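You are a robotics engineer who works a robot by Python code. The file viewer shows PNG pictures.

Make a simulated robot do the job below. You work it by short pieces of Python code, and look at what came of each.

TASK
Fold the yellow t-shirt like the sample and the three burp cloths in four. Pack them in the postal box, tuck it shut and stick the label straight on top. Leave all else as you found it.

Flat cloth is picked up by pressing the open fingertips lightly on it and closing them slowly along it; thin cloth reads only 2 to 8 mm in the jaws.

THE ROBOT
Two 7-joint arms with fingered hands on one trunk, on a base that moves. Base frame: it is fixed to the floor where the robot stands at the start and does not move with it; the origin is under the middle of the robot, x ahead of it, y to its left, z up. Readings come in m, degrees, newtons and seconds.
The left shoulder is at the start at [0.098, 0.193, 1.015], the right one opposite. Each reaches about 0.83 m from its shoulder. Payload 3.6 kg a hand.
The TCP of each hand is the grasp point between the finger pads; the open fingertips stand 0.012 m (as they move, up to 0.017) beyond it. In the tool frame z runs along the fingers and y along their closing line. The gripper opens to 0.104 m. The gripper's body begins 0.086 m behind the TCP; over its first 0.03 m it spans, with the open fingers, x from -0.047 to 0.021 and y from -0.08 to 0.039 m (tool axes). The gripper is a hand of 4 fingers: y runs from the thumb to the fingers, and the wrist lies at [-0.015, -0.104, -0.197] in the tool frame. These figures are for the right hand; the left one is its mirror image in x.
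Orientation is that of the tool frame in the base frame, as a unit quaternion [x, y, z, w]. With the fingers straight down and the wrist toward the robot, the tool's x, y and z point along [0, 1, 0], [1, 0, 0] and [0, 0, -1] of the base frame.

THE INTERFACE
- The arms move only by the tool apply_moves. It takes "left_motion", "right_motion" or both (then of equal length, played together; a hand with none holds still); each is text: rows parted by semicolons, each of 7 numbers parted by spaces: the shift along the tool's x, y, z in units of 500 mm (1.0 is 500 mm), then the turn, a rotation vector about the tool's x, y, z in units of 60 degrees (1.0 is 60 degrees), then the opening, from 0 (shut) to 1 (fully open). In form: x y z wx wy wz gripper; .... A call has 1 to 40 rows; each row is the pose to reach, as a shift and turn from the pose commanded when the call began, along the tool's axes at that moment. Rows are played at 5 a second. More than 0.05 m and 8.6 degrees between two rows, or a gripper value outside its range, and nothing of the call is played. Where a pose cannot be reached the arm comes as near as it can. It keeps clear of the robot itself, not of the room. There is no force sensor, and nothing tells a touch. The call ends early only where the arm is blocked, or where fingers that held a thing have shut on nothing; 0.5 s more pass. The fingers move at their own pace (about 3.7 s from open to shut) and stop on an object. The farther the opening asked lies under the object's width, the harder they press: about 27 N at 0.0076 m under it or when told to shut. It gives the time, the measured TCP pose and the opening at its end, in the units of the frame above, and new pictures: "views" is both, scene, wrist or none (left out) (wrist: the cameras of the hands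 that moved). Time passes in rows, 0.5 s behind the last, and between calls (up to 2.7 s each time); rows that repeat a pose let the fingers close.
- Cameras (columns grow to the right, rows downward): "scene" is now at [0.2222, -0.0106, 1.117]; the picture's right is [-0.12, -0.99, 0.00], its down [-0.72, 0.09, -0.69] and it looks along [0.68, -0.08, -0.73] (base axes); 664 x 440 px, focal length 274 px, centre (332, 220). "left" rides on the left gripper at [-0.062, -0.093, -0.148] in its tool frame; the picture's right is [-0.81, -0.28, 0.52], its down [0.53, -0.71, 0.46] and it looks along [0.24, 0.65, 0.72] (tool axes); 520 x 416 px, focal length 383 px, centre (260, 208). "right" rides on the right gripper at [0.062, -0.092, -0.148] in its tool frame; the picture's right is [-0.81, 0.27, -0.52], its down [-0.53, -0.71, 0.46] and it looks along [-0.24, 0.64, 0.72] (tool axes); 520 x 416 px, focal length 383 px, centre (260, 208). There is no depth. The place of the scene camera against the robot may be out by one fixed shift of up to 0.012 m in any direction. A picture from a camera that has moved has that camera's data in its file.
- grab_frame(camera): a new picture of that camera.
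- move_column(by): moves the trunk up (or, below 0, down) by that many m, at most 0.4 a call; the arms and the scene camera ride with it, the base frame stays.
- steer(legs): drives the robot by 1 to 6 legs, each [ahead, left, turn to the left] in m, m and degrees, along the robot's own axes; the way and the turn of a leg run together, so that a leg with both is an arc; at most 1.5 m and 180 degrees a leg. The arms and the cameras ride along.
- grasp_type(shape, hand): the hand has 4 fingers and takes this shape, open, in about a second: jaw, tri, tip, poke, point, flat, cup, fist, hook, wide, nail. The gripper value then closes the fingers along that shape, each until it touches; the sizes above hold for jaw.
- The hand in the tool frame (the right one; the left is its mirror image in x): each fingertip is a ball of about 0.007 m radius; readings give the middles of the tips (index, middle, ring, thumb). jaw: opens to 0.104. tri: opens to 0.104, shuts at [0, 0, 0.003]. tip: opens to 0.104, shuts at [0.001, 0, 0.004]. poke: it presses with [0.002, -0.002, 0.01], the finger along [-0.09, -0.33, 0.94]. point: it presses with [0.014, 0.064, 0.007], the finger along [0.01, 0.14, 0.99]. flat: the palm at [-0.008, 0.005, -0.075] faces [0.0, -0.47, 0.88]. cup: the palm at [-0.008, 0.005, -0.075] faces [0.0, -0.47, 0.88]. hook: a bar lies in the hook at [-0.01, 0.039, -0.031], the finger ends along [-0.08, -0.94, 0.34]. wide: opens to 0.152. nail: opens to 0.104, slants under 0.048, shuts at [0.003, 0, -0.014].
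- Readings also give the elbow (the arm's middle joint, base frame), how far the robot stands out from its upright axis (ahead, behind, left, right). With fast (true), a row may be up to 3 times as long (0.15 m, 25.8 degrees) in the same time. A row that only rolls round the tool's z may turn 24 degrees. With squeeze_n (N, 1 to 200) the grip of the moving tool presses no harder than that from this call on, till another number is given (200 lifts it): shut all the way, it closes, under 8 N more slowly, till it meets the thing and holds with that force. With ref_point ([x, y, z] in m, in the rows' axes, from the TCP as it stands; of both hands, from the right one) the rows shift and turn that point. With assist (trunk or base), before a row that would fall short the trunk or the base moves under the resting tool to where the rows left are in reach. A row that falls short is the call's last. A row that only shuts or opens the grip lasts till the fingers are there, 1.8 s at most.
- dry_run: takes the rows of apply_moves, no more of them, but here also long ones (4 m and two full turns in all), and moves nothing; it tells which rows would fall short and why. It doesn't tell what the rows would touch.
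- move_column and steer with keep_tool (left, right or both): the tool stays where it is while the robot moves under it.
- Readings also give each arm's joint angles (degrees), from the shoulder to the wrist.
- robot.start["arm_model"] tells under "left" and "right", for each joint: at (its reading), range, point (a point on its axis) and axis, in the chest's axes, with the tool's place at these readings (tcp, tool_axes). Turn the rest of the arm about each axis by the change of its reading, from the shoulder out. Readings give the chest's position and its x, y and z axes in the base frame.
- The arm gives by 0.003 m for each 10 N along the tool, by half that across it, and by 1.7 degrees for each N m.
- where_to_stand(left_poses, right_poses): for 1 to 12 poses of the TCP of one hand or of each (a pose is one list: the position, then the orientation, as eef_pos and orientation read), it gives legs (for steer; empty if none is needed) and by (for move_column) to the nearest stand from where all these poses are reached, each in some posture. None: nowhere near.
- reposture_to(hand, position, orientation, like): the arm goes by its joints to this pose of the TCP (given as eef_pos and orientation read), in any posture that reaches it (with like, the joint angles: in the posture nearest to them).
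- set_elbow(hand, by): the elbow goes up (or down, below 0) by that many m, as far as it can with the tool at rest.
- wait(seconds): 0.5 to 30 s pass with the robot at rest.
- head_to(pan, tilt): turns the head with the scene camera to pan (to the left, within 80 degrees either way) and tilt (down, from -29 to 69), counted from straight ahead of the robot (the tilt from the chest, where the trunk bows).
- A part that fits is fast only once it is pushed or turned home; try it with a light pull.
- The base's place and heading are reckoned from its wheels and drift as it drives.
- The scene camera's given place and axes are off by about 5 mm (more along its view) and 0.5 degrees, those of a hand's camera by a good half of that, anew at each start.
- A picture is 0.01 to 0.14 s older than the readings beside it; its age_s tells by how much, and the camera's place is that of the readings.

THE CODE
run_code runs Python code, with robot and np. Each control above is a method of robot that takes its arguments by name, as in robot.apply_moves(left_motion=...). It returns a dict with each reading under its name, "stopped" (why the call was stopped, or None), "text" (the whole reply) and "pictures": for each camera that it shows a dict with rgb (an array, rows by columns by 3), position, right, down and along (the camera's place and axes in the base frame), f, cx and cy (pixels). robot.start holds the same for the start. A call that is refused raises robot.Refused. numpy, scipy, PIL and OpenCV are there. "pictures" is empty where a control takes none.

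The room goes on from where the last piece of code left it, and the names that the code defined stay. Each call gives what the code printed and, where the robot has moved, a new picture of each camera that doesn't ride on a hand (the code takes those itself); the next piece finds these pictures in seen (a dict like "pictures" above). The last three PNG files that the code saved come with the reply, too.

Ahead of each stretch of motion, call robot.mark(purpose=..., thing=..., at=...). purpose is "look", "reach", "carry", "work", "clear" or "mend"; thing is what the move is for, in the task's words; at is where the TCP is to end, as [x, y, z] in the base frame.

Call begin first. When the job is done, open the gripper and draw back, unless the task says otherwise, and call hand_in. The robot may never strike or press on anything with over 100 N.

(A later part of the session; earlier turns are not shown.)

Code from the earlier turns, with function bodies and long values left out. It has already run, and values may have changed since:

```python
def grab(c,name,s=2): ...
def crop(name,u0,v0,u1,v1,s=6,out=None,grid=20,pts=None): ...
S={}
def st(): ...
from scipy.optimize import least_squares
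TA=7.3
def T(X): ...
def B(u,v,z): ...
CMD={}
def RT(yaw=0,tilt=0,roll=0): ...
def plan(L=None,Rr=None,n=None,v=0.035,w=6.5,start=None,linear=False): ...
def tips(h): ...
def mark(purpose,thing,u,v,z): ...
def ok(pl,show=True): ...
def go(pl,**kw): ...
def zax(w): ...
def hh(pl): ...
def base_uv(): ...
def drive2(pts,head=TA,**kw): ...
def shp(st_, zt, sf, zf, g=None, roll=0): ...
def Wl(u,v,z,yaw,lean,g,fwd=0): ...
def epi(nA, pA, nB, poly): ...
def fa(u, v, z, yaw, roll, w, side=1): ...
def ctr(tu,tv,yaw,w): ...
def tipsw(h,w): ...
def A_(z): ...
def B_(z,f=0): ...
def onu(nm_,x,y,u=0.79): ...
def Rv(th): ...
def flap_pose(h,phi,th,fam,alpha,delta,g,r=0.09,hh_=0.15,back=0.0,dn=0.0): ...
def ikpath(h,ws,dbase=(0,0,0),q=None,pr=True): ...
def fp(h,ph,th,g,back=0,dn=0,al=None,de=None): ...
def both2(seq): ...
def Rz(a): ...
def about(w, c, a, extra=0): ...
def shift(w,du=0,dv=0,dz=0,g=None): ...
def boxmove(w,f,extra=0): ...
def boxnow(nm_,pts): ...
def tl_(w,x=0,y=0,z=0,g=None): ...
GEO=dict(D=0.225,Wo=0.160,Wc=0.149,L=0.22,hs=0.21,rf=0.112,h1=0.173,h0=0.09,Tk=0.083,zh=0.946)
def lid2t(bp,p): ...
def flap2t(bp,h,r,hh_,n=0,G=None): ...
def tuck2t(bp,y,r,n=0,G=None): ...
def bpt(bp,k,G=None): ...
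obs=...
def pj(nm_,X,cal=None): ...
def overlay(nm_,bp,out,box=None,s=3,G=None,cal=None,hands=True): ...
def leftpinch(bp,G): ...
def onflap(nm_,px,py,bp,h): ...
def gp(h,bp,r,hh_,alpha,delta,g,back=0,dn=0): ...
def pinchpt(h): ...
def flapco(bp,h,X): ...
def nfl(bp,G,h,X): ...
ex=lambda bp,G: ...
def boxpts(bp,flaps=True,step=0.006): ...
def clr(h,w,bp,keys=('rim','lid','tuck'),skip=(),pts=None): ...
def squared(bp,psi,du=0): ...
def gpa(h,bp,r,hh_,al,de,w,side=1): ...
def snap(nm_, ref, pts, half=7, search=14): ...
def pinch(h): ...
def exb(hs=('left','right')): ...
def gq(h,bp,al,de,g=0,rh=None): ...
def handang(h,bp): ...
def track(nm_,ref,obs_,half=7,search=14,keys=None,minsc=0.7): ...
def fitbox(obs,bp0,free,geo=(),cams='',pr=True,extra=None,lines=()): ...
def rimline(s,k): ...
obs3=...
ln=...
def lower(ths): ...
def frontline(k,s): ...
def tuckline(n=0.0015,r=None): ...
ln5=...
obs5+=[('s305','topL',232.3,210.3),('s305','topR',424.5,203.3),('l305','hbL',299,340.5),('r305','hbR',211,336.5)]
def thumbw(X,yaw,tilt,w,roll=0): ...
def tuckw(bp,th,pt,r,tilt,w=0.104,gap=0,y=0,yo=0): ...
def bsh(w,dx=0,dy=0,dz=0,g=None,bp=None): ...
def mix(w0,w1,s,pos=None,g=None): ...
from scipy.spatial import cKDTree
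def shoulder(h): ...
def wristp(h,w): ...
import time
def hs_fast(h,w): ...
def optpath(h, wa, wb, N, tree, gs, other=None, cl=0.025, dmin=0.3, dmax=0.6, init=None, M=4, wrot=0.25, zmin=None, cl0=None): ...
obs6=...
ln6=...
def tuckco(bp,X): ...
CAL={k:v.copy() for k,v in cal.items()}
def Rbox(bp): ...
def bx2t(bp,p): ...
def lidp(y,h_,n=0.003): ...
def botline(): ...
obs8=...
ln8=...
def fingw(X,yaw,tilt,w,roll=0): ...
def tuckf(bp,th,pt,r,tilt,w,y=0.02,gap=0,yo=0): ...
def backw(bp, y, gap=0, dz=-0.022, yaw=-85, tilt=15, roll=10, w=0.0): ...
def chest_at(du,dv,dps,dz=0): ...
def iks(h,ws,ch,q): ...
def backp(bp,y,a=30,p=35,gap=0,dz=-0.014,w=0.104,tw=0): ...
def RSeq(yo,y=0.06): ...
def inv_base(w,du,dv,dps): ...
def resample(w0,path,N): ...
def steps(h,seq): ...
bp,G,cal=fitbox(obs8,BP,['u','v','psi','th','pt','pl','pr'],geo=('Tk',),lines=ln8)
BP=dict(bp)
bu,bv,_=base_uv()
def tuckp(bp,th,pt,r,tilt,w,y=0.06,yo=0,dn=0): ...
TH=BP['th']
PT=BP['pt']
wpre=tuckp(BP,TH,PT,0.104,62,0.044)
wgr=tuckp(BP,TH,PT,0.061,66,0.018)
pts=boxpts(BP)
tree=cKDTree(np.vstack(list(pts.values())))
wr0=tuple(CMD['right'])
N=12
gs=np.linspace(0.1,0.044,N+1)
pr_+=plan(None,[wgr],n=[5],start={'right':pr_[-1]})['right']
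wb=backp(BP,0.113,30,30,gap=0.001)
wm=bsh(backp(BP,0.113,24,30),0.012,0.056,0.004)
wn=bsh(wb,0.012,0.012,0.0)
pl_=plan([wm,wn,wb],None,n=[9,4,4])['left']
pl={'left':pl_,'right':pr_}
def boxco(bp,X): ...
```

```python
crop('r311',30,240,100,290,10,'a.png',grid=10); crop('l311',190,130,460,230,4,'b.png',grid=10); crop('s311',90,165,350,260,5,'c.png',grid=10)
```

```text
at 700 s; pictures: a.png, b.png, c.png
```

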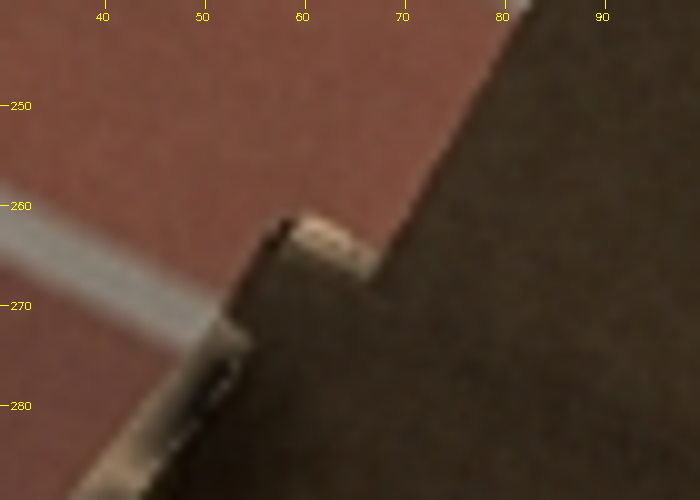

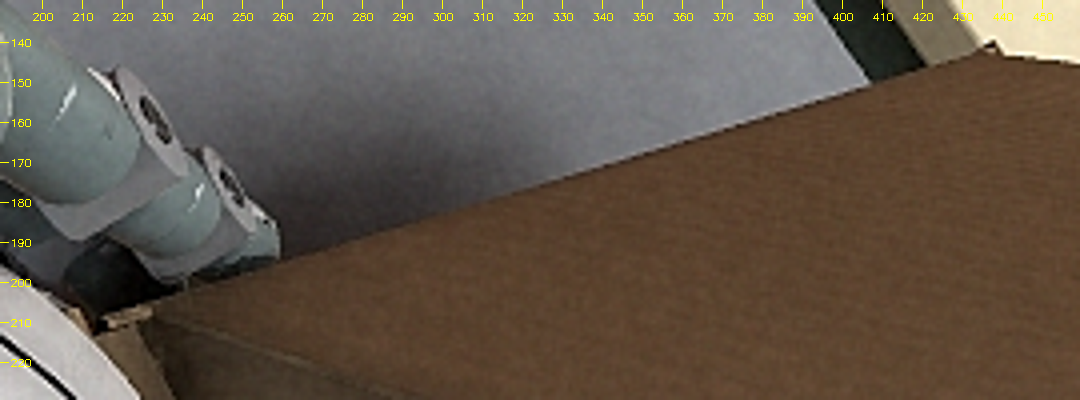

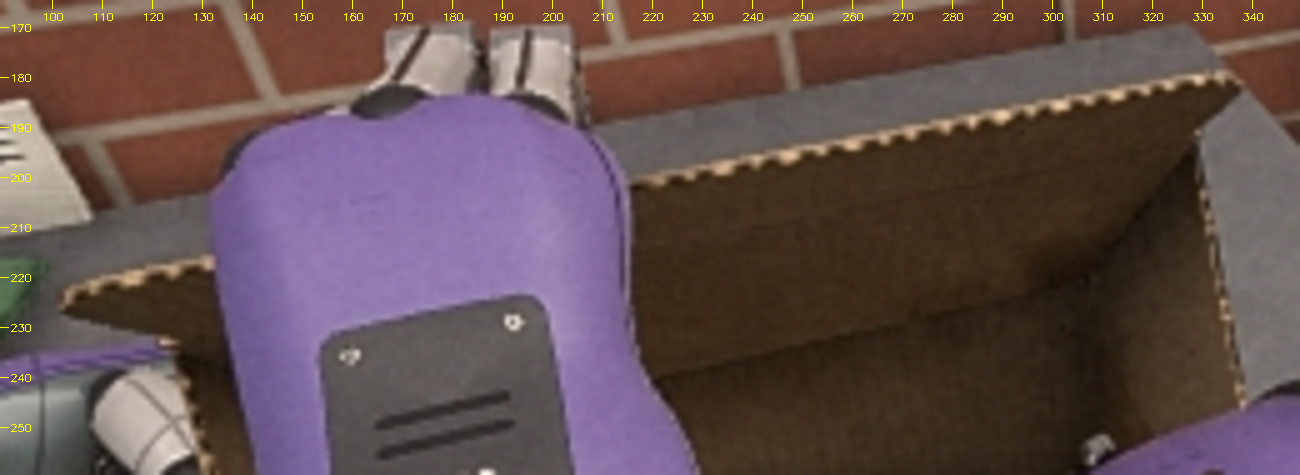

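```python
def hingeline(): return lambda bp,G:(bx2t(bp,[0.002,0.14,0.002]),bx2t(bp,[0.002,-0.14,0.002]))
obs11=[('s311','topL',121.5,234.5),('s311','topR',329.5,191.5),('r311','topL',58.5,263.5),('r311','fsL',54.5,274.5),('l311','BR',437.5,140.5)]
ln11=[('s311',tuckline(),[(112,221),(220,200.8),(325,181)]),('r311',tuckline(0),[(180,193),(270,247),(420,343)]),('l311',hingeline(),[(262,193.5),(405,151)]),
('l311',lambda bp,G:(lid2t(bp,[0.002,0.1485,0.01]),lid2t(bp,[0.002,0.1485,0.12])),[(232,209),(515,305)])]
bp,G,cal=fitbox(obs11,BP,['u','v','psi','th','pt'],lines=ln11)
print([tuckco(bp,X).round(4).tolist() for X in tips('right')]); print(boxco(bp,tips('left')).round(4))
```

```text
{'u': 0.779, 'v': -0.1827, 'psi': 0.1475, 'th': 43.2226, 'pl': 89.9557, 'pr': 89.7413, 'pt': 6.4005}
[('s311', 'topL', [-1.4, 1.6]), ('s311', 'topR', [-0.2, 1.4]), ('r311', 'topL', [0.7, 1.1]), ('r311', 'fsL', [-0.2, -1.5]), ('l311', 'BR', [-0.6, -0.0])]
lines [ 4.2  3.5  2.9 -3.9 -1.2 -1.8 -2.  -3.2  0.4 -1.2]
[[0.0674, 0.063, 0.0132], [0.0503, 0.0632, 0.0155], [0.0356, 0.067, 0.0152], [0.0613, 0.0577, -0.011]]
[[ 0.0098  0.1152 -0.0133]
 [ 0.0141  0.1216 -0.0292]
 [ 0.0164  0.1329 -0.0411]
 [-0.0866  0.1684  0.0104]]
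at 700 s; pictures: none, as the robot has not moved
```

```python
def bundle(states,geo,pr=True):
    cams='slr'
    def unpack(x):
        G=dict(GEO); o=0
        for k in geo: G[k]=x[o]; o+=1
        cal={}
        for k in cams: cal[k]=x[o:o+6]; o+=6
        bps=[]
        for s_ in states:
            bp=dict(s_['bp'])
            for k in s_['free']: bp[k]=x[o]; o+=1
            bps.append(bp)
        return G,cal,bps
    def sres(s_,bp,G,cal):
        r=[]
        for nm_,k,px,py in s_['obs']: r+=list(pj(nm_,bpt(bp,k,G) if isinstance(k,str) else k(bp,G) if callable(k) else k,cal)-[px,py])
        for nm_,fn,pix in s_.get('ln',()):
            A,Bb=fn(bp,G); a=pj(nm_,A,cal); b=pj(nm_,Bb,cal); d=(b-a)/np.linalg.norm(b-a)
            r+=[(p[0]-a[0])*d[1]-(p[1]-a[1])*d[0] for p in pix]
        if s_.get('ex'): r+=[0.5*a for a in s_['ex'](bp,G)]
        return r
    def f(x):
        G,cal,bps=unpack(x); r=[]
        for s_,bp in zip(states,bps): r+=sres(s_,bp,G,cal)
        r=list(np.array(r)/0.8)+[(G[k]-GEO[k])/0.003 for k in geo]
        for k in cams: r+=list(cal[k]/(np.array([.006,.006,.008,.4,.4,.4]) if k=='s' else np.array([.002,.002,.003,.2,.2,.2])))
        return np.array(r)
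    x0=np.array([GEO[k] for k in geo]+[a for k in cams for a in CAL[k]]+[s_['bp'][k] for s_ in states for k in s_['free']],float)
    sc=[0.01]*len(geo)+[.01,.01,.01,1,1,1]*3+[0.01 if k in('u','v','z') else 1 for s_ in states for k in s_['free']]
    s=least_squares(f,x0,x_scale=sc,loss='soft_l1',f_scale=1.5,max_nfev=25); G,cal,bps=unpack(s.x)
    if pr:
        print({k:round(float(G[k]),4) for k in geo})
        for k in cams: print(k,np.round(cal[k],4))
        for s_,bp in zip(states,bps): print({k:round(float(bp[k]),4) for k in s_['free']}); print('   ',np.round(sres(s_,bp,G,cal),1).tolist())
    return G,cal,bps
F6=['u','v','psi','th','pl','pr']
ST=[dict(obs=obs,bp=dict(u=0.794,v=-0.1676,psi=5.4,th=-3.3,pl=8.8,pr=51,pt=0),free=F6,ex=ex),
dict(obs=obs3,ln=ln,bp=dict(u=0.79,v=-0.1656,psi=3.1,th=-2.2,pl=94,pr=97,pt=0),free=F6),
dict(obs=obs5,ln=ln5,bp=dict(u=0.7917,v=-0.1627,psi=3.9,th=44,pl=96,pr=97,pt=0),free=F6+['pt']),
dict(obs=obs6[:-1],ln=ln6,bp=dict(u=0.7907,v=-0.1736,psi=3.4,th=44,pl=90,pr=90,pt=0),free=F6+['pt']),
dict(obs=obs8,ln=ln8,bp=dict(BP),free=F6+['pt']),
dict(obs=obs11,ln=ln11,bp=dict(bp),free=['u','v','psi','th','pt'])]
t0=time.time(); G,cal,bps=bundle(ST,('D','Di','Tk','L','hs','Wi','Wo','Wc','dz','h0','h1','rf')); print(time.time()-t0)
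```

```text
{'D': 0.2239, 'Di': 0.2211, 'Tk': 0.0787, 'L': 0.2206, 'hs': 0.2135, 'Wi': 0.1526, 'Wo': 0.1617, 'Wc': 0.1475, 'dz': -0.0003, 'h0': 0.0978, 'h1': 0.1741, 'rf': 0.1136}
s [-0.0063  0.0057 -0.0044  0.1776 -0.6031  0.0235]
l [-0.0013  0.0012 -0.003   0.3356 -0.4651  0.0594]
r [-0.0008 -0.0016 -0.005  -0.0908 -0.0843 -0.384 ]
{'u': 0.789, 'v': -0.168, 'psi': 4.7646, 'th': -4.5859, 'pl': 9.0708, 'pr': 52.8219}
    [0.0, -0.5, 0.4, -0.6, 0.6, -0.2, 0.2, -0.2, 0.2, 0.9, 0.1, -0.2, 0.3, 0.1, -0.9, -0.3, 0.2, -1.1, -0.2, 0.9, 0.9, 0.5, -0.4, -0.4, 0.3, 0.3, 0.4, -0.2, -0.6, -1.3, 0.6, 0.5, -0.7, 0.1, -0.6, 2.1]
{'u': 0.7903, 'v': -0.1658, 'psi': 2.9329, 'th': -1.9615, 'pl': 93.9407, 'pr': 96.9461}
    [-0.7, -0.5, -0.3, 0.3, 0.9, -0.3, -0.2, 1.1, -2.0, 1.7, -0.9, -0.6, 1.3, 0.5, -1.1, 1.1, -1.6, 0.1, 1.5, -0.4, -0.1, -1.7, -0.6, -1.6, 0.1, -0.3, -0.6, 0.1]
{'u': 0.7914, 'v': -0.164, 'psi': 3.4818, 'th': 44.5418, 'pl': 95.7805, 'pr': 96.3942, 'pt': -1.4293}
    [0.2, -0.2, 1.1, -1.1, -0.5, -0.3, 1.3, -0.1, -0.1, 0.6, 0.3, -0.2, -0.4, 0.7, -0.2, 1.1, 0.4, -0.2, 0.6, 0.4, 0.1, 0.6, 0.5, 0.2, 0.8, 0.6, 0.3, -0.3, 0.1, -0.4, 0.9, 0.4, -1.1, 1.6, 0.0, 0.8, -0.3, -0.0, 0.3]
{'u': 0.7903, 'v': -0.1749, 'psi': 3.0499, 'th': 44.5446, 'pl': 89.2671, 'pr': 89.2457, 'pt': -1.0395}
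    [0.0, 0.1, -0.3, 0.4, 0.0, 0.2, 0.0, -0.9, -0.9, -0.4, 0.9, 0.1, -0.5, -0.0, -0.1, 0.0, 0.7, -0.3, 0.3, 0.2, 0.1, -0.1, 0.3, -0.1, 0.1, -0.6, -0.2, -0.4, 0.2, 0.2]
{'u': 0.7813, 'v': -0.1837, 'psi': -0.601, 'th': 44.5944, 'pl': 89.3581, 'pr': 89.1267, 'pt': 3.3365}
    [-0.0, 0.0, 0.6, 0.0, 0.0, 0.4, 0.1, -0.4, -0.2, -0.4, 0.4, 0.4, -0.4, -0.2, 0.2, -0.1, 0.4, -0.4, 0.5, -0.1, -0.2, 0.2, 0.3, 0.0, 0.2, -0.3, -0.3, -0.0, 0.1, 0.1, -0.0]
{'u': 0.7787, 'v': -0.184, 'psi': -0.1297, 'th': 43.0935, 'pt': 4.2559}
    [-1.2, 0.0, 0.6, 0.4, 0.8, 1.1, -0.2, -1.3, 0.5, 0.8, 0.1, -0.1, -0.1, -1.0, 1.3, -0.1, -0.3, -1.9, 0.2, 0.2]
4.963197708129883
at 700 s; pictures: none, as the robot has not moved
```

```python
GEO.update(G); CAL={k:v.copy() for k,v in cal.items()}; BP=dict(bps[-1])
c=tuckco(BP,pinchpt('right')); print(c.round(4)); TH=BP['th']; PT=BP['pt']; Y=c[0]; RT_=c[1]
sched=[(PT,66),(12,78),(22,90),(34,97),(47,100),(60,101)]
ws=[tuckp(BP,TH,pt,RT_,t,0,y=Y) for pt,t in sched]
ikpath('right',ws)
pl=plan(None,ws,n=[4,3,2,2,2,3]); print(steps('right',pl['right']),ok(pl))
print([T(w[0]).round(4).tolist() for w in ws])
```

```text
[ 0.0619  0.0566 -0.002 ]
[[ 107    2 -101  122  -24 -101   93    0]
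 [ 106    0 -110  118  -40 -104   98    0]
 [ 104   -3 -118  110  -54 -108  103    0]
 [ 102   -5 -122  104  -61 -111  106    0]
 [ 100   -6 -125  100  -65 -113  108    0]
 [  98   -6 -125   97  -67 -113  109    0]]
(np.float64(0.007), np.float64(6.0)) True
[[0.5843, -0.1217, 1.148], [0.5791, -0.1217, 1.1414], [0.5739, -0.1217, 1.1323], [0.5698, -0.1217, 1.1208], [0.568, -0.1217, 1.1079], [0.5692, -0.1217, 1.095]]
at 700 s; pictures: scene
```

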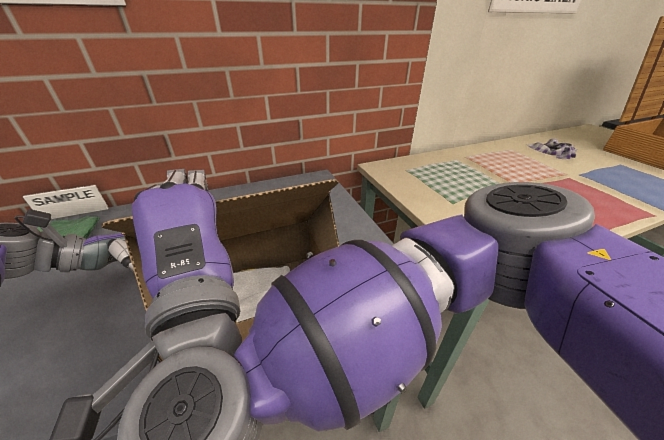

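```python
sched=[(PT,66),(12,78),(22,90),(34,96),(47,98),(60,98)]
ws=[tuckp(BP,TH,pt,RT_,t,0,y=Y) for pt,t in sched]
pl=plan(None,[ws[0],None]+ws[1:],n=[3,2,3,2,2,2,3])
mark('work','tuck flap of the postal box',*T(ws[-1][0]))
go(pl,squeeze_n=22)
b6=dict(BP,pt=60)
grab('scene','s312',0); grab('right','r312',0); grab('left','l312',0)
overlay('s312',b6,'a.png',(0,140,420,440),3); overlay('r312',b6,'b.png',None,2); overlay('l312',b6,'c.png',None,2)
print([tuckco(b6,X).round(4).tolist() for X in tips('right')]); print(boxco(b6,tips('left')).round(4)); print(S['left_fingertips'],S['right_fingertips'])
```

```text
["right joints allow a turn about the tool's z of: [110.0, -170.0]"]
rows 17 clock 704.2
left at [ 0.7469 -0.0368  0.9434] off mm [3.1 1.5 0.5] deg 1.01 w 0.099 jaw q [89.8, 59.7, -84.0, 52.9, -24.3, 60.3, 168.7]
right at [ 0.5636 -0.1218  1.0988] off mm [-5.6 -0.1  3.6] deg 0.51 w 0.0067 jaw q [80.6, 3.4, -106.5, 100.6, -82.6, -92.2, 101.3]
[[0.0685, 0.0602, 0.0154], [0.0497, 0.0617, 0.0158], [0.0353, 0.062, 0.017], [0.0626, 0.065, 0.0033]]
[[ 0.0212  0.1173 -0.0131]
 [ 0.0221  0.124  -0.0296]
 [ 0.0217  0.1362 -0.0406]
 [-0.0852  0.171   0.0108]]
[[-0.0058, 0.0617, 0.0014], [0.0118, 0.0637, 0.0031], [0.0275, 0.0609, -0.0012], [0.0003, -0.0597, 0.0018]] [[0.0068, 0.0092, 0.0038], [-0.012, 0.0095, 0.0023], [-0.0264, 0.0107, 0.0019], [0.0008, -0.0033, 0.0]]
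at 704 s; pictures: scene, a.png, b.png, c.png
```

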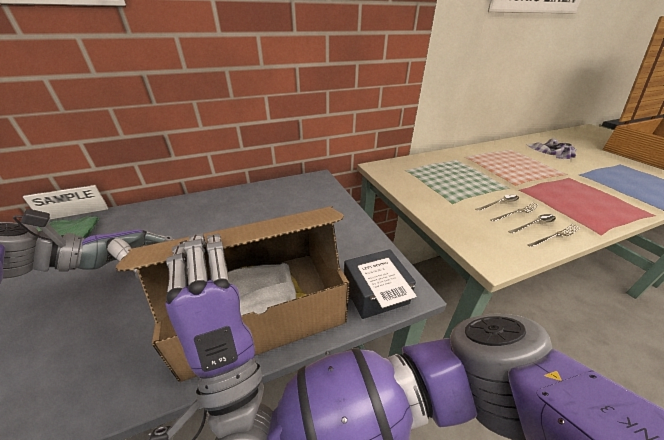

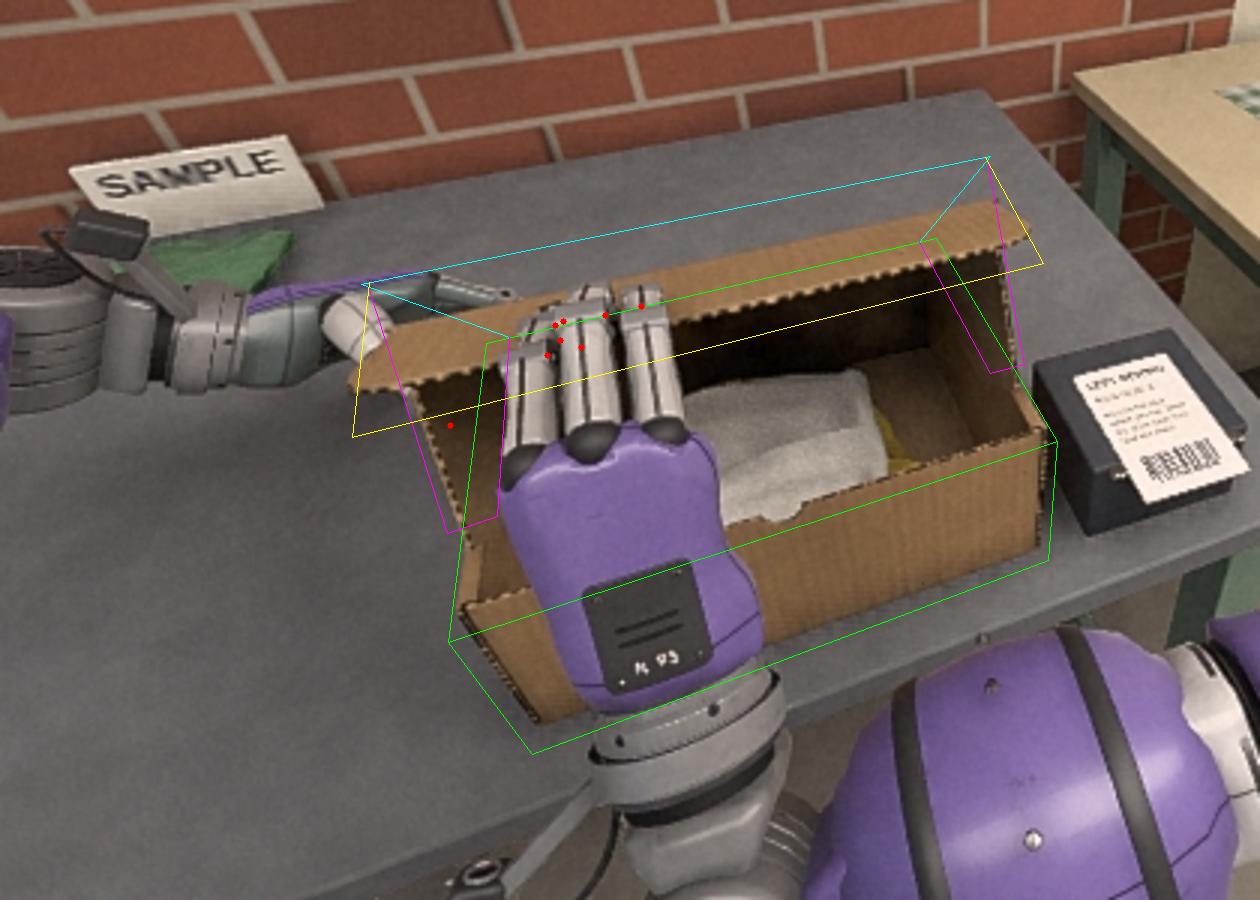

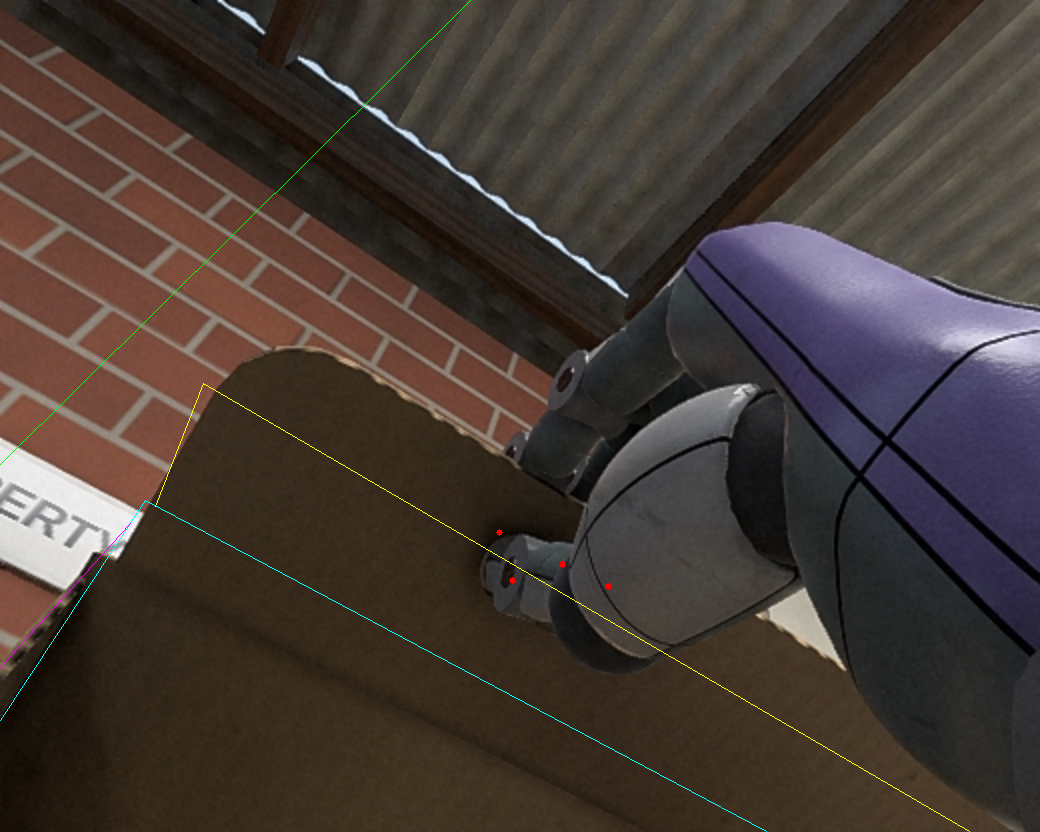

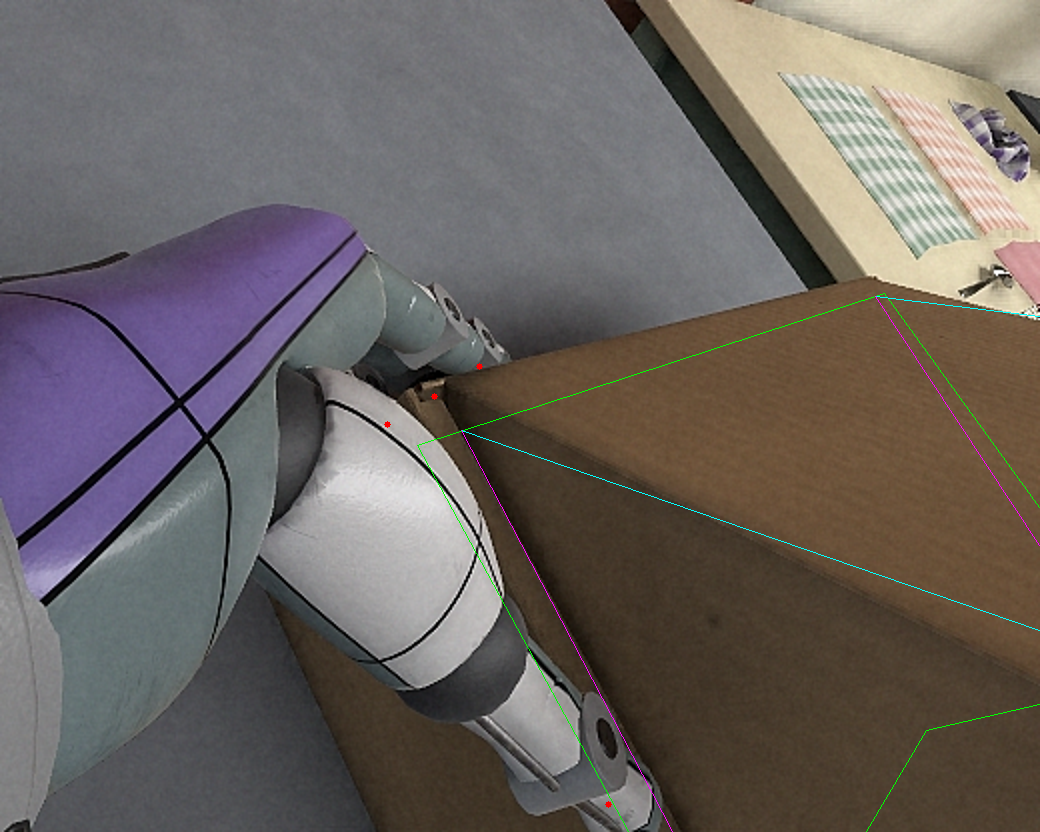

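```python
crop('r312',20,255,90,305,10,'a.png',grid=10); crop('s312',105,225,215,395,6,'b.png',grid=10); crop('s312',290,195,365,335,7,'c.png',grid=10)
```

```text
at 704 s; pictures: a.png, b.png, c.png
```

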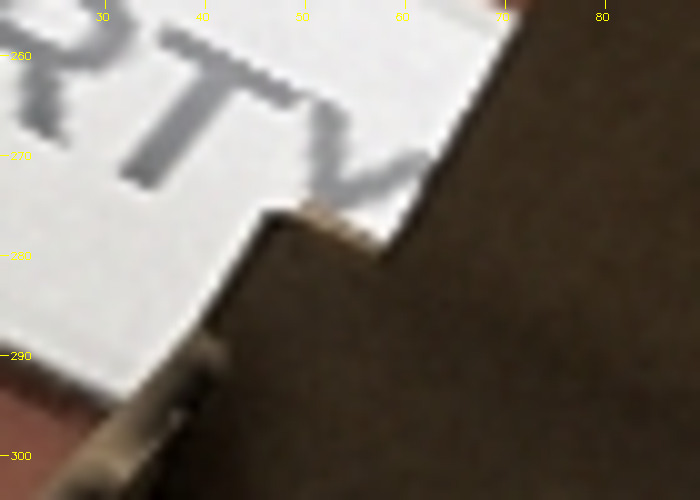

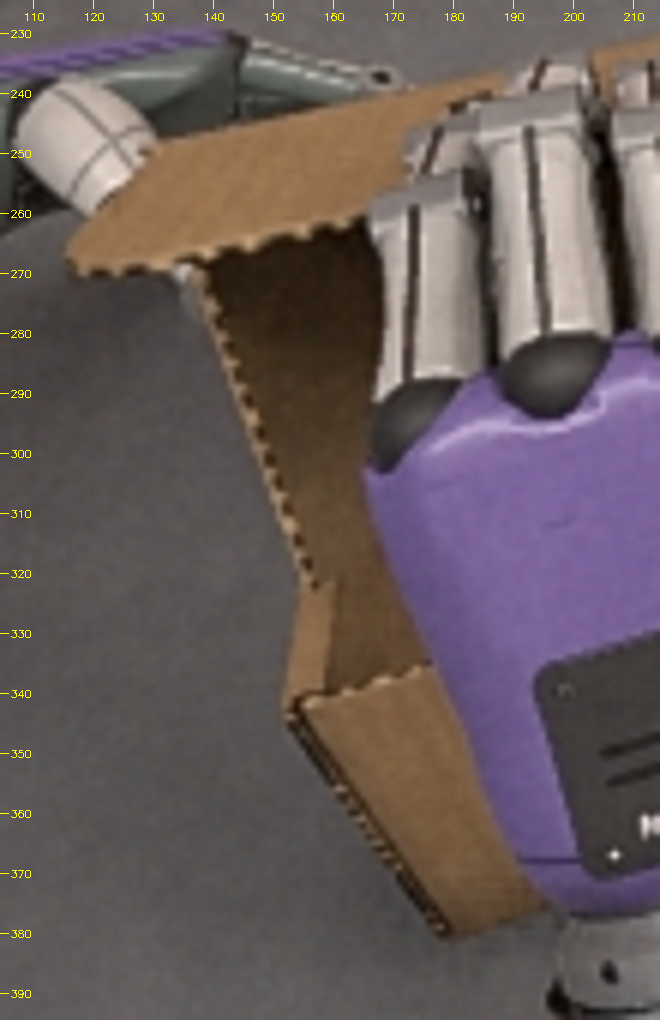

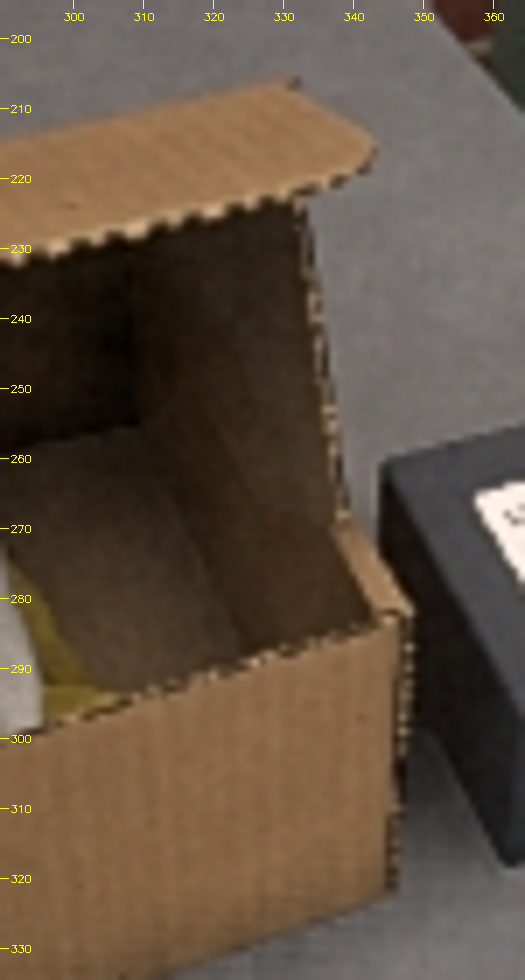

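```python
obs12=[('s312','FL',151,342.5),('s312','FbL',177.5,380.8),('s312','FR',348.7,282.3),('s312','FbR',346.3,322),('s312',lidp(1,None,0.0015),127.7,249.5),('s312',lidp(-1,None,0.0015),332,206),('r312','topL',49,276.5),('r312','fsL',42.5,290.5),('l312','BR',437.5,138.5)]
ln12=[('s312',tuckline(),[(135,267.7),(165,261),(295,231),(330,222.7)]),('r312',tuckline(0),[(180,186),(270,239),(415,329)]),('l312',hingeline(),[(258,179),(405,144.5)])]
def exT(h='right'):
    t=tips(h); pp=(t[:2].mean(0)+t[3])/2
    return lambda bp,G:[(tuckco(bp,pp)[2]-0.0015)/0.001]
bp,G,cal=fitbox(obs12,dict(BP,th=50,pt=30,rx=0,ry=0,z=0.946),['u','v','psi','th','pt','rx','ry','z'],lines=ln12,extra=exT())
bp,G,cal=fitbox(obs12,dict(BP,th=50,pt=30),['u','v','psi','th','pt'],lines=ln12,extra=exT())
print([tuckco(bp,X).round(4).tolist() for X in tips('right')]); print(boxco(bp,tips('left')).round(4)); print(S['chest position'],[k for k in S if 'chest' in k],S.get('chest axes'))
```

```text
{'u': 0.7903, 'v': -0.1872, 'psi': -0.9222, 'th': 51.9652, 'pl': 89.9557, 'pr': 89.7413, 'pt': 18.5355, 'rx': -0.1238, 'ry': 0.5936, 'z': 0.9456}
[('s312', 'FL', [-1.3, 1.9]), ('s312', 'FbL', [-0.3, 2.5]), ('s312', 'FR', [1.1, -0.1]), ('s312', 'FbR', [1.3, 0.3]), ('s312', '.', [-0.7, 1.1]), ('s312', '.', [0.3, 0.4]), ('r312', 'topL', [0.8, 1.1]), ('r312', 'fsL', [-0.2, -0.8]), ('l312', 'BR', [0.3, 0.1])]
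lines [ 0.4  0.1 -0.2 -0.1 -0.2  1.2 -0.3 -1.3 -0.8]
extra [-2.46]
{'u': 0.7906, 'v': -0.1869, 'psi': -0.9332, 'th': 51.585, 'pl': 89.9557, 'pr': 89.7413, 'pt': 18.2586}
[('s312', 'FL', [-1.0, 2.3]), ('s312', 'FbL', [-0.2, 2.1]), ('s312', 'FR', [0.9, 0.7]), ('s312', 'FbR', [0.7, 0.5]), ('s312', '.', [-0.7, 1.1]), ('s312', '.', [0.4, 0.8]), ('r312', 'topL', [1.1, 0.9]), ('r312', 'fsL', [0.1, -1.1]), ('l312', 'BR', [0.1, -0.1])]
lines [ 0.5  0.2  0.1  0.2 -0.6  1.  -0.3 -2.3 -1.2]
extra [-2.36]
[[0.0682, 0.0584, 0.0056], [0.0494, 0.0596, 0.0052], [0.035, 0.0603, 0.0061], [0.0622, 0.0557, -0.0071]]
[[ 0.0076  0.1203 -0.0131]
 [ 0.0084  0.1269 -0.0296]
 [ 0.0079  0.1392 -0.0406]
 [-0.0996  0.1725  0.0108]]
[0.1589, -0.1215, 1.219] ['chest position', 'chest axes'] [[0.8822, -0.2307, -0.4106], [0.2533, 0.9674, 0.0007], [0.397, -0.1046, 0.9118]]
at 704 s; pictures: none, as the robot has not moved
```

```python
B12=dict(bp)
ws=[tuckp(BP,TH,pt,RT_,98,0,y=Y) for pt in (67,74,80)]
pl=plan(None,ws,n=[2,2,3])
mark('work','tuck flap of the postal box',*T(ws[-1][0]))
go(pl,squeeze_n=27)
b6=dict(B12,pt=55,th=48)
grab('scene','s313',0); grab('right','r313',0); grab('left','l313',0)
overlay('s313',b6,'a.png',(0,140,420,440),3); overlay('r313',b6,'b.png',None,2); overlay('l313',b6,'c.png',None,2)
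print(boxco(b6,tips('left')).round(4)); print(S['left_fingertips'],S['right_fingertips'])
```

```text
["right joints allow a turn about the tool's z of: [110.0, -190.0]"]
rows 7 clock 706.1
left at [ 0.7477 -0.0359  0.9432] off mm [4.  2.4 0.3] deg 1.13 w 0.0961 jaw q [89.9, 59.7, -84.0, 53.0, -24.4, 60.2, 169.0]
right at [ 0.5724 -0.121   1.0799] off mm [-4.   0.7  3. ] deg 1.05 w 0.0075 jaw q [79.3, 2.6, -107.3, 95.6, -84.3, -92.2, 105.1]
[[ 0.0017  0.1221 -0.0131]
 [ 0.0012  0.1302 -0.0269]
 [ 0.0068  0.1399 -0.0404]
 [-0.099   0.1728  0.0112]]
[[-0.0058, 0.0554, 0.0038], [0.0102, 0.055, 0.0039], [0.0267, 0.0594, -0.0002], [-0.0002, -0.0598, 0.0021]] [[0.0013, 0.0138, 0.0039], [-0.0112, 0.0133, 0.0034], [-0.0275, 0.0141, 0.001], [-0.0015, 0.0013, -0.0021]]
at 707 s; pictures: scene, a.png, b.png, c.png
```

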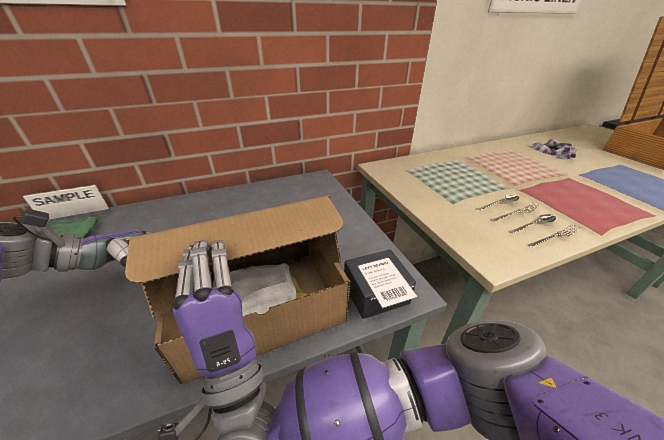

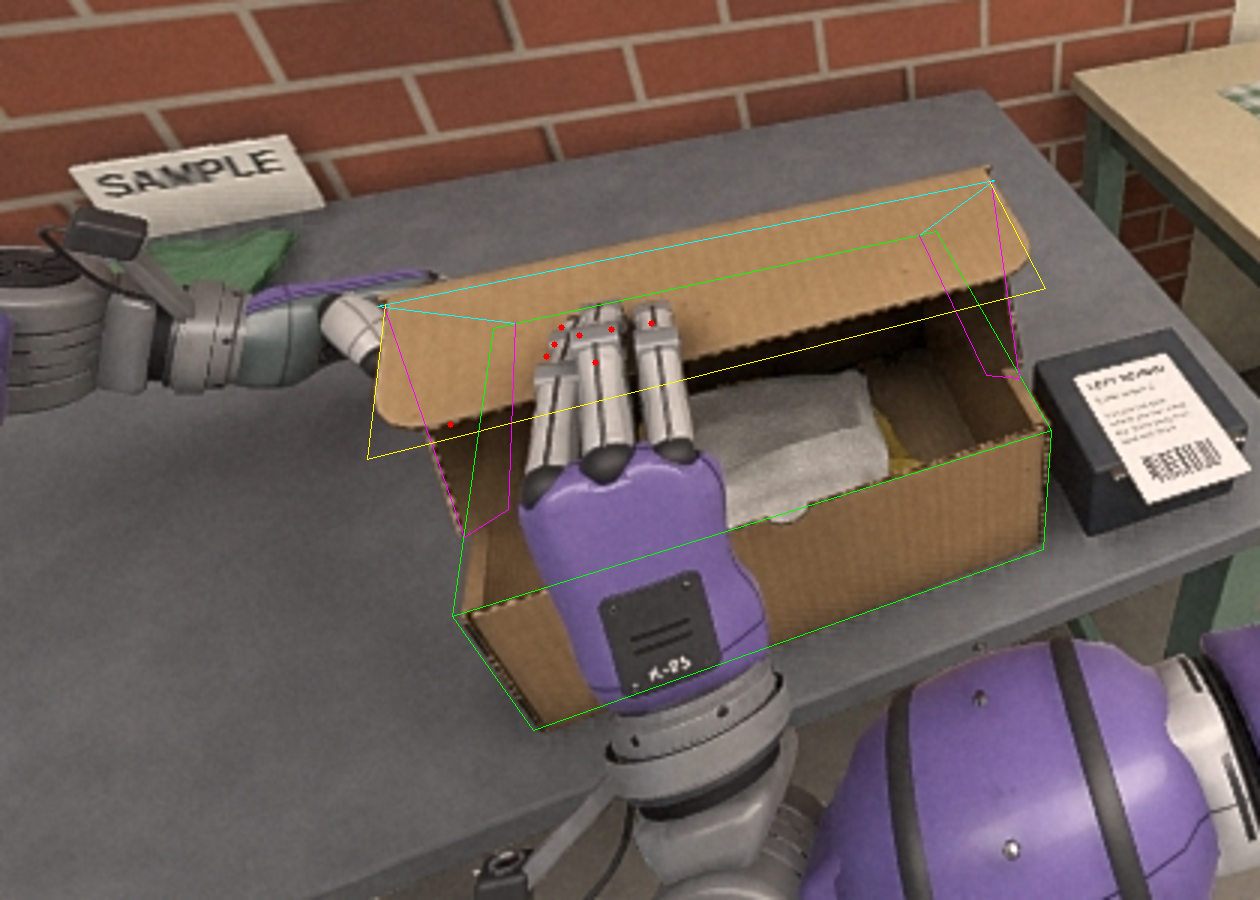

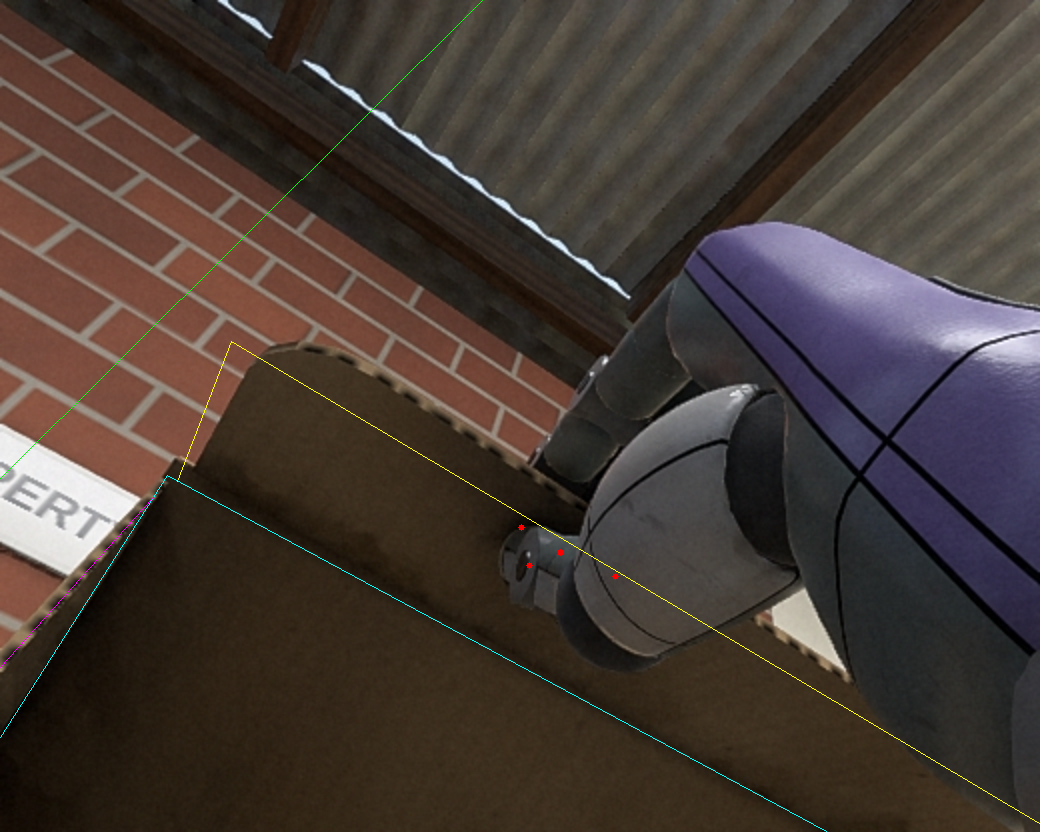

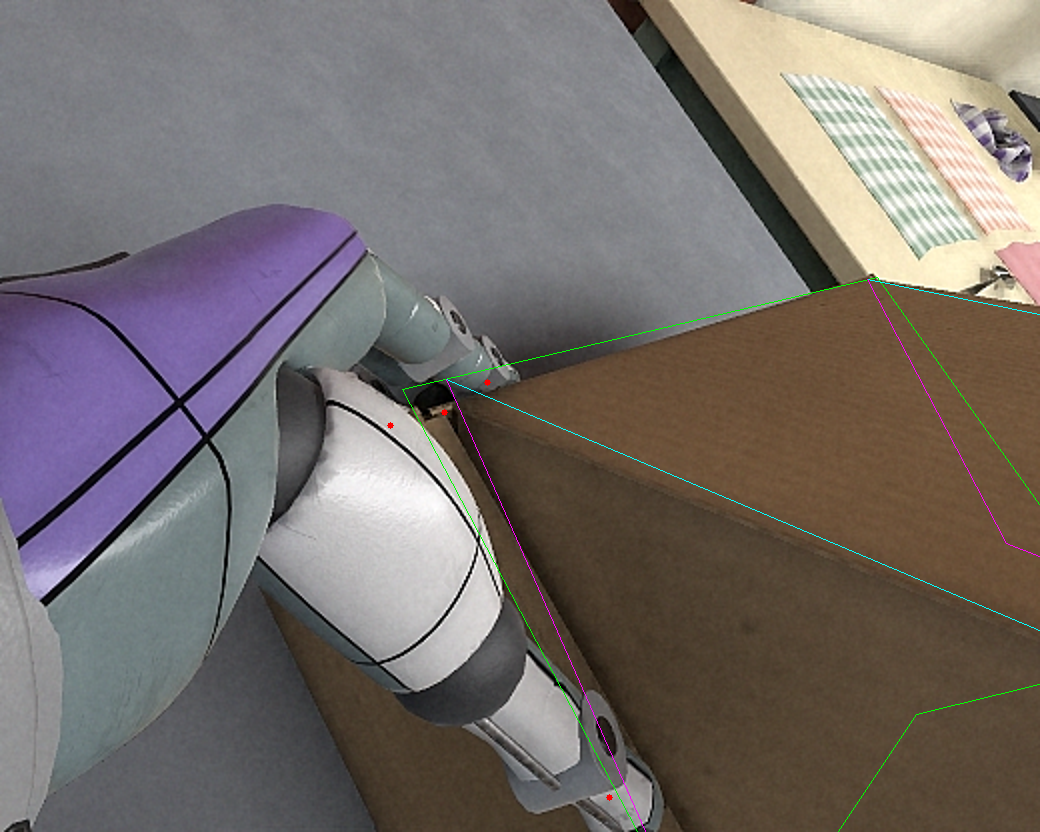

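```python
crop('r313',60,210,130,260,10,'a.png',grid=10); crop('s313',105,225,215,395,6,'b.png',grid=10); crop('s313',290,185,365,335,7,'c.png',grid=10)
```

```text
at 707 s; pictures: a.png, b.png, c.png
```

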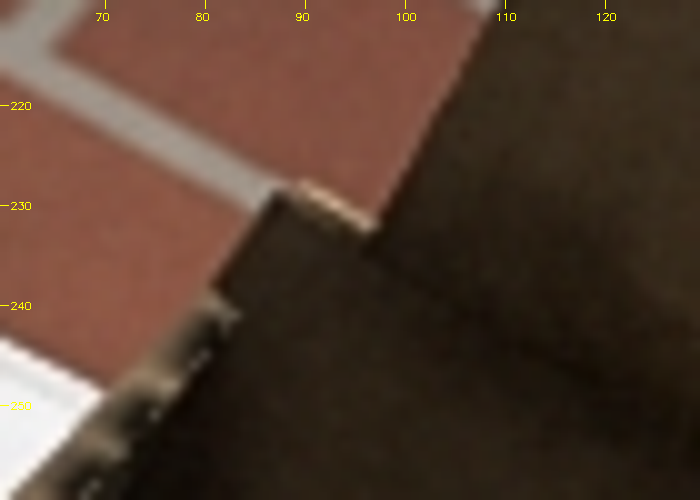

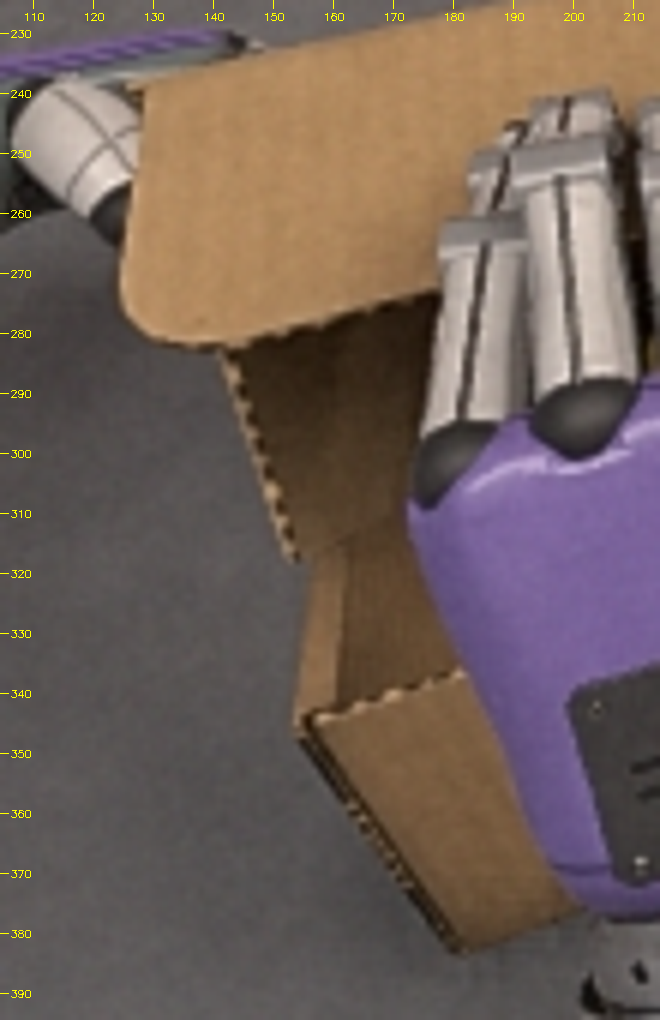

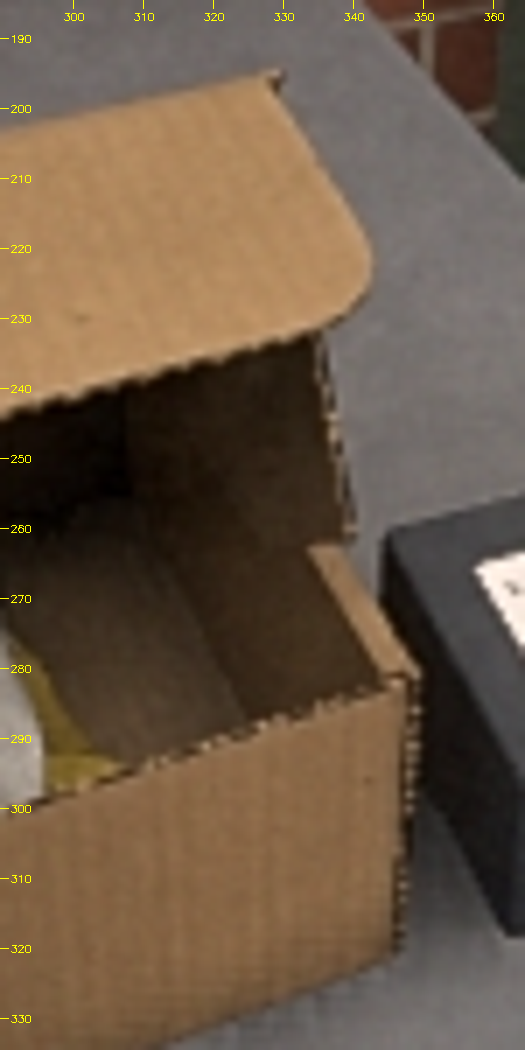

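```python
obs13=[('s313','FL',153,345.3),('s313','FbL',179.5,383.3),('s313','FR',349.7,281),('s313','FbR',347,321),('s313',lidp(1,None,0.0015),125.7,239.5),('s313',lidp(-1,None,0.0015),329.8,195),('r313','topL',88.5,230),('r313','fsL',83.5,241),('l313','BR',436.5,137.5),('s313','fuL',154.5,318),('s313','fuR',338.5,262)]
ln13=[('s313',tuckline(),[(145,282),(175,274),(295,242.5),(330,233)]),('r313',tuckline(0),[(180,186),(270,241),(415,335)]),('l313',hingeline(),[(260,190),(405,146.5)])]
bp,G,cal=fitbox(obs13,dict(B12,th=46,pt=50,rx=0,ry=0,z=0.946),['u','v','psi','th','pt','rx','ry','z'],lines=ln13,extra=exT())
bp,G,cal=fitbox(obs13,dict(B12,th=46,pt=50),['u','v','psi','th','pt'],lines=ln13,extra=exT(),cams='s',geo=('Tk',))
print([tuckco(bp,X).round(4).tolist() for X in tips('right')]); print(boxco(bp,tips('left')).round(4))
```

```text
{'u': 0.7872, 'v': -0.1839, 'psi': 0.6223, 'th': 47.1314, 'pl': 89.9557, 'pr': 89.7413, 'pt': 53.0587, 'rx': -0.1879, 'ry': 0.822, 'z': 0.9455}
[('s313', 'FL', [-1.6, 2.7]), ('s313', 'FbL', [-0.5, 3.7]), ('s313', 'FR', [1.6, -0.0]), ('s313', 'FbR', [2.0, 0.3]), ('s313', '.', [-1.5, 0.0]), ('s313', '.', [0.4, -0.3]), ('r313', 'topL', [1.4, 0.7]), ('r313', 'fsL', [-0.8, 0.5]), ('l313', 'BR', [0.2, 0.3]), ('s313', 'fuL', [-0.2, 1.5]), ('s313', 'fuR', [1.9, 0.4])]
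lines [ 0.2  0.2 -0.2 -0.  -0.7  1.3 -0.1 -2.2 -1.7]
extra [-2.75]
{'u': 0.7862, 'v': -0.1833, 'psi': 0.637, 'th': 47.2944, 'pl': 89.9557, 'pr': 89.7413, 'pt': 52.7839}
{'Tk': 0.0781}
s [ 0.0012  0.009  -0.0087  0.1301 -0.0108  0.0404]
[('s313', 'FL', [-0.8, 0.1]), ('s313', 'FbL', [-0.1, 0.1]), ('s313', 'FR', [0.0, -0.4]), ('s313', 'FbR', [0.5, -0.9]), ('s313', '.', [-0.2, 0.0]), ('s313', '.', [-0.5, 0.6]), ('r313', 'topL', [1.5, -0.5]), ('r313', 'fsL', [-0.9, -0.6]), ('l313', 'BR', [0.4, 1.1]), ('s313', 'fuL', [0.7, -0.2]), ('s313', 'fuR', [0.6, 0.5])]
lines [-0.2 -0.   0.1  0.4 -1.1  1.1  0.2 -1.  -0.8]
extra [-0.61]
[[0.066, 0.0489, 0.0072], [0.0535, 0.0495, 0.0067], [0.0372, 0.052, 0.0076], [0.0632, 0.0551, -0.0052]]
[[ 0.0094  0.1184 -0.0131]
 [ 0.009   0.1265 -0.0269]
 [ 0.0149  0.136  -0.0404]
 [-0.0899  0.1718  0.0112]]
at 707 s; pictures: none, as the robot has not moved
```

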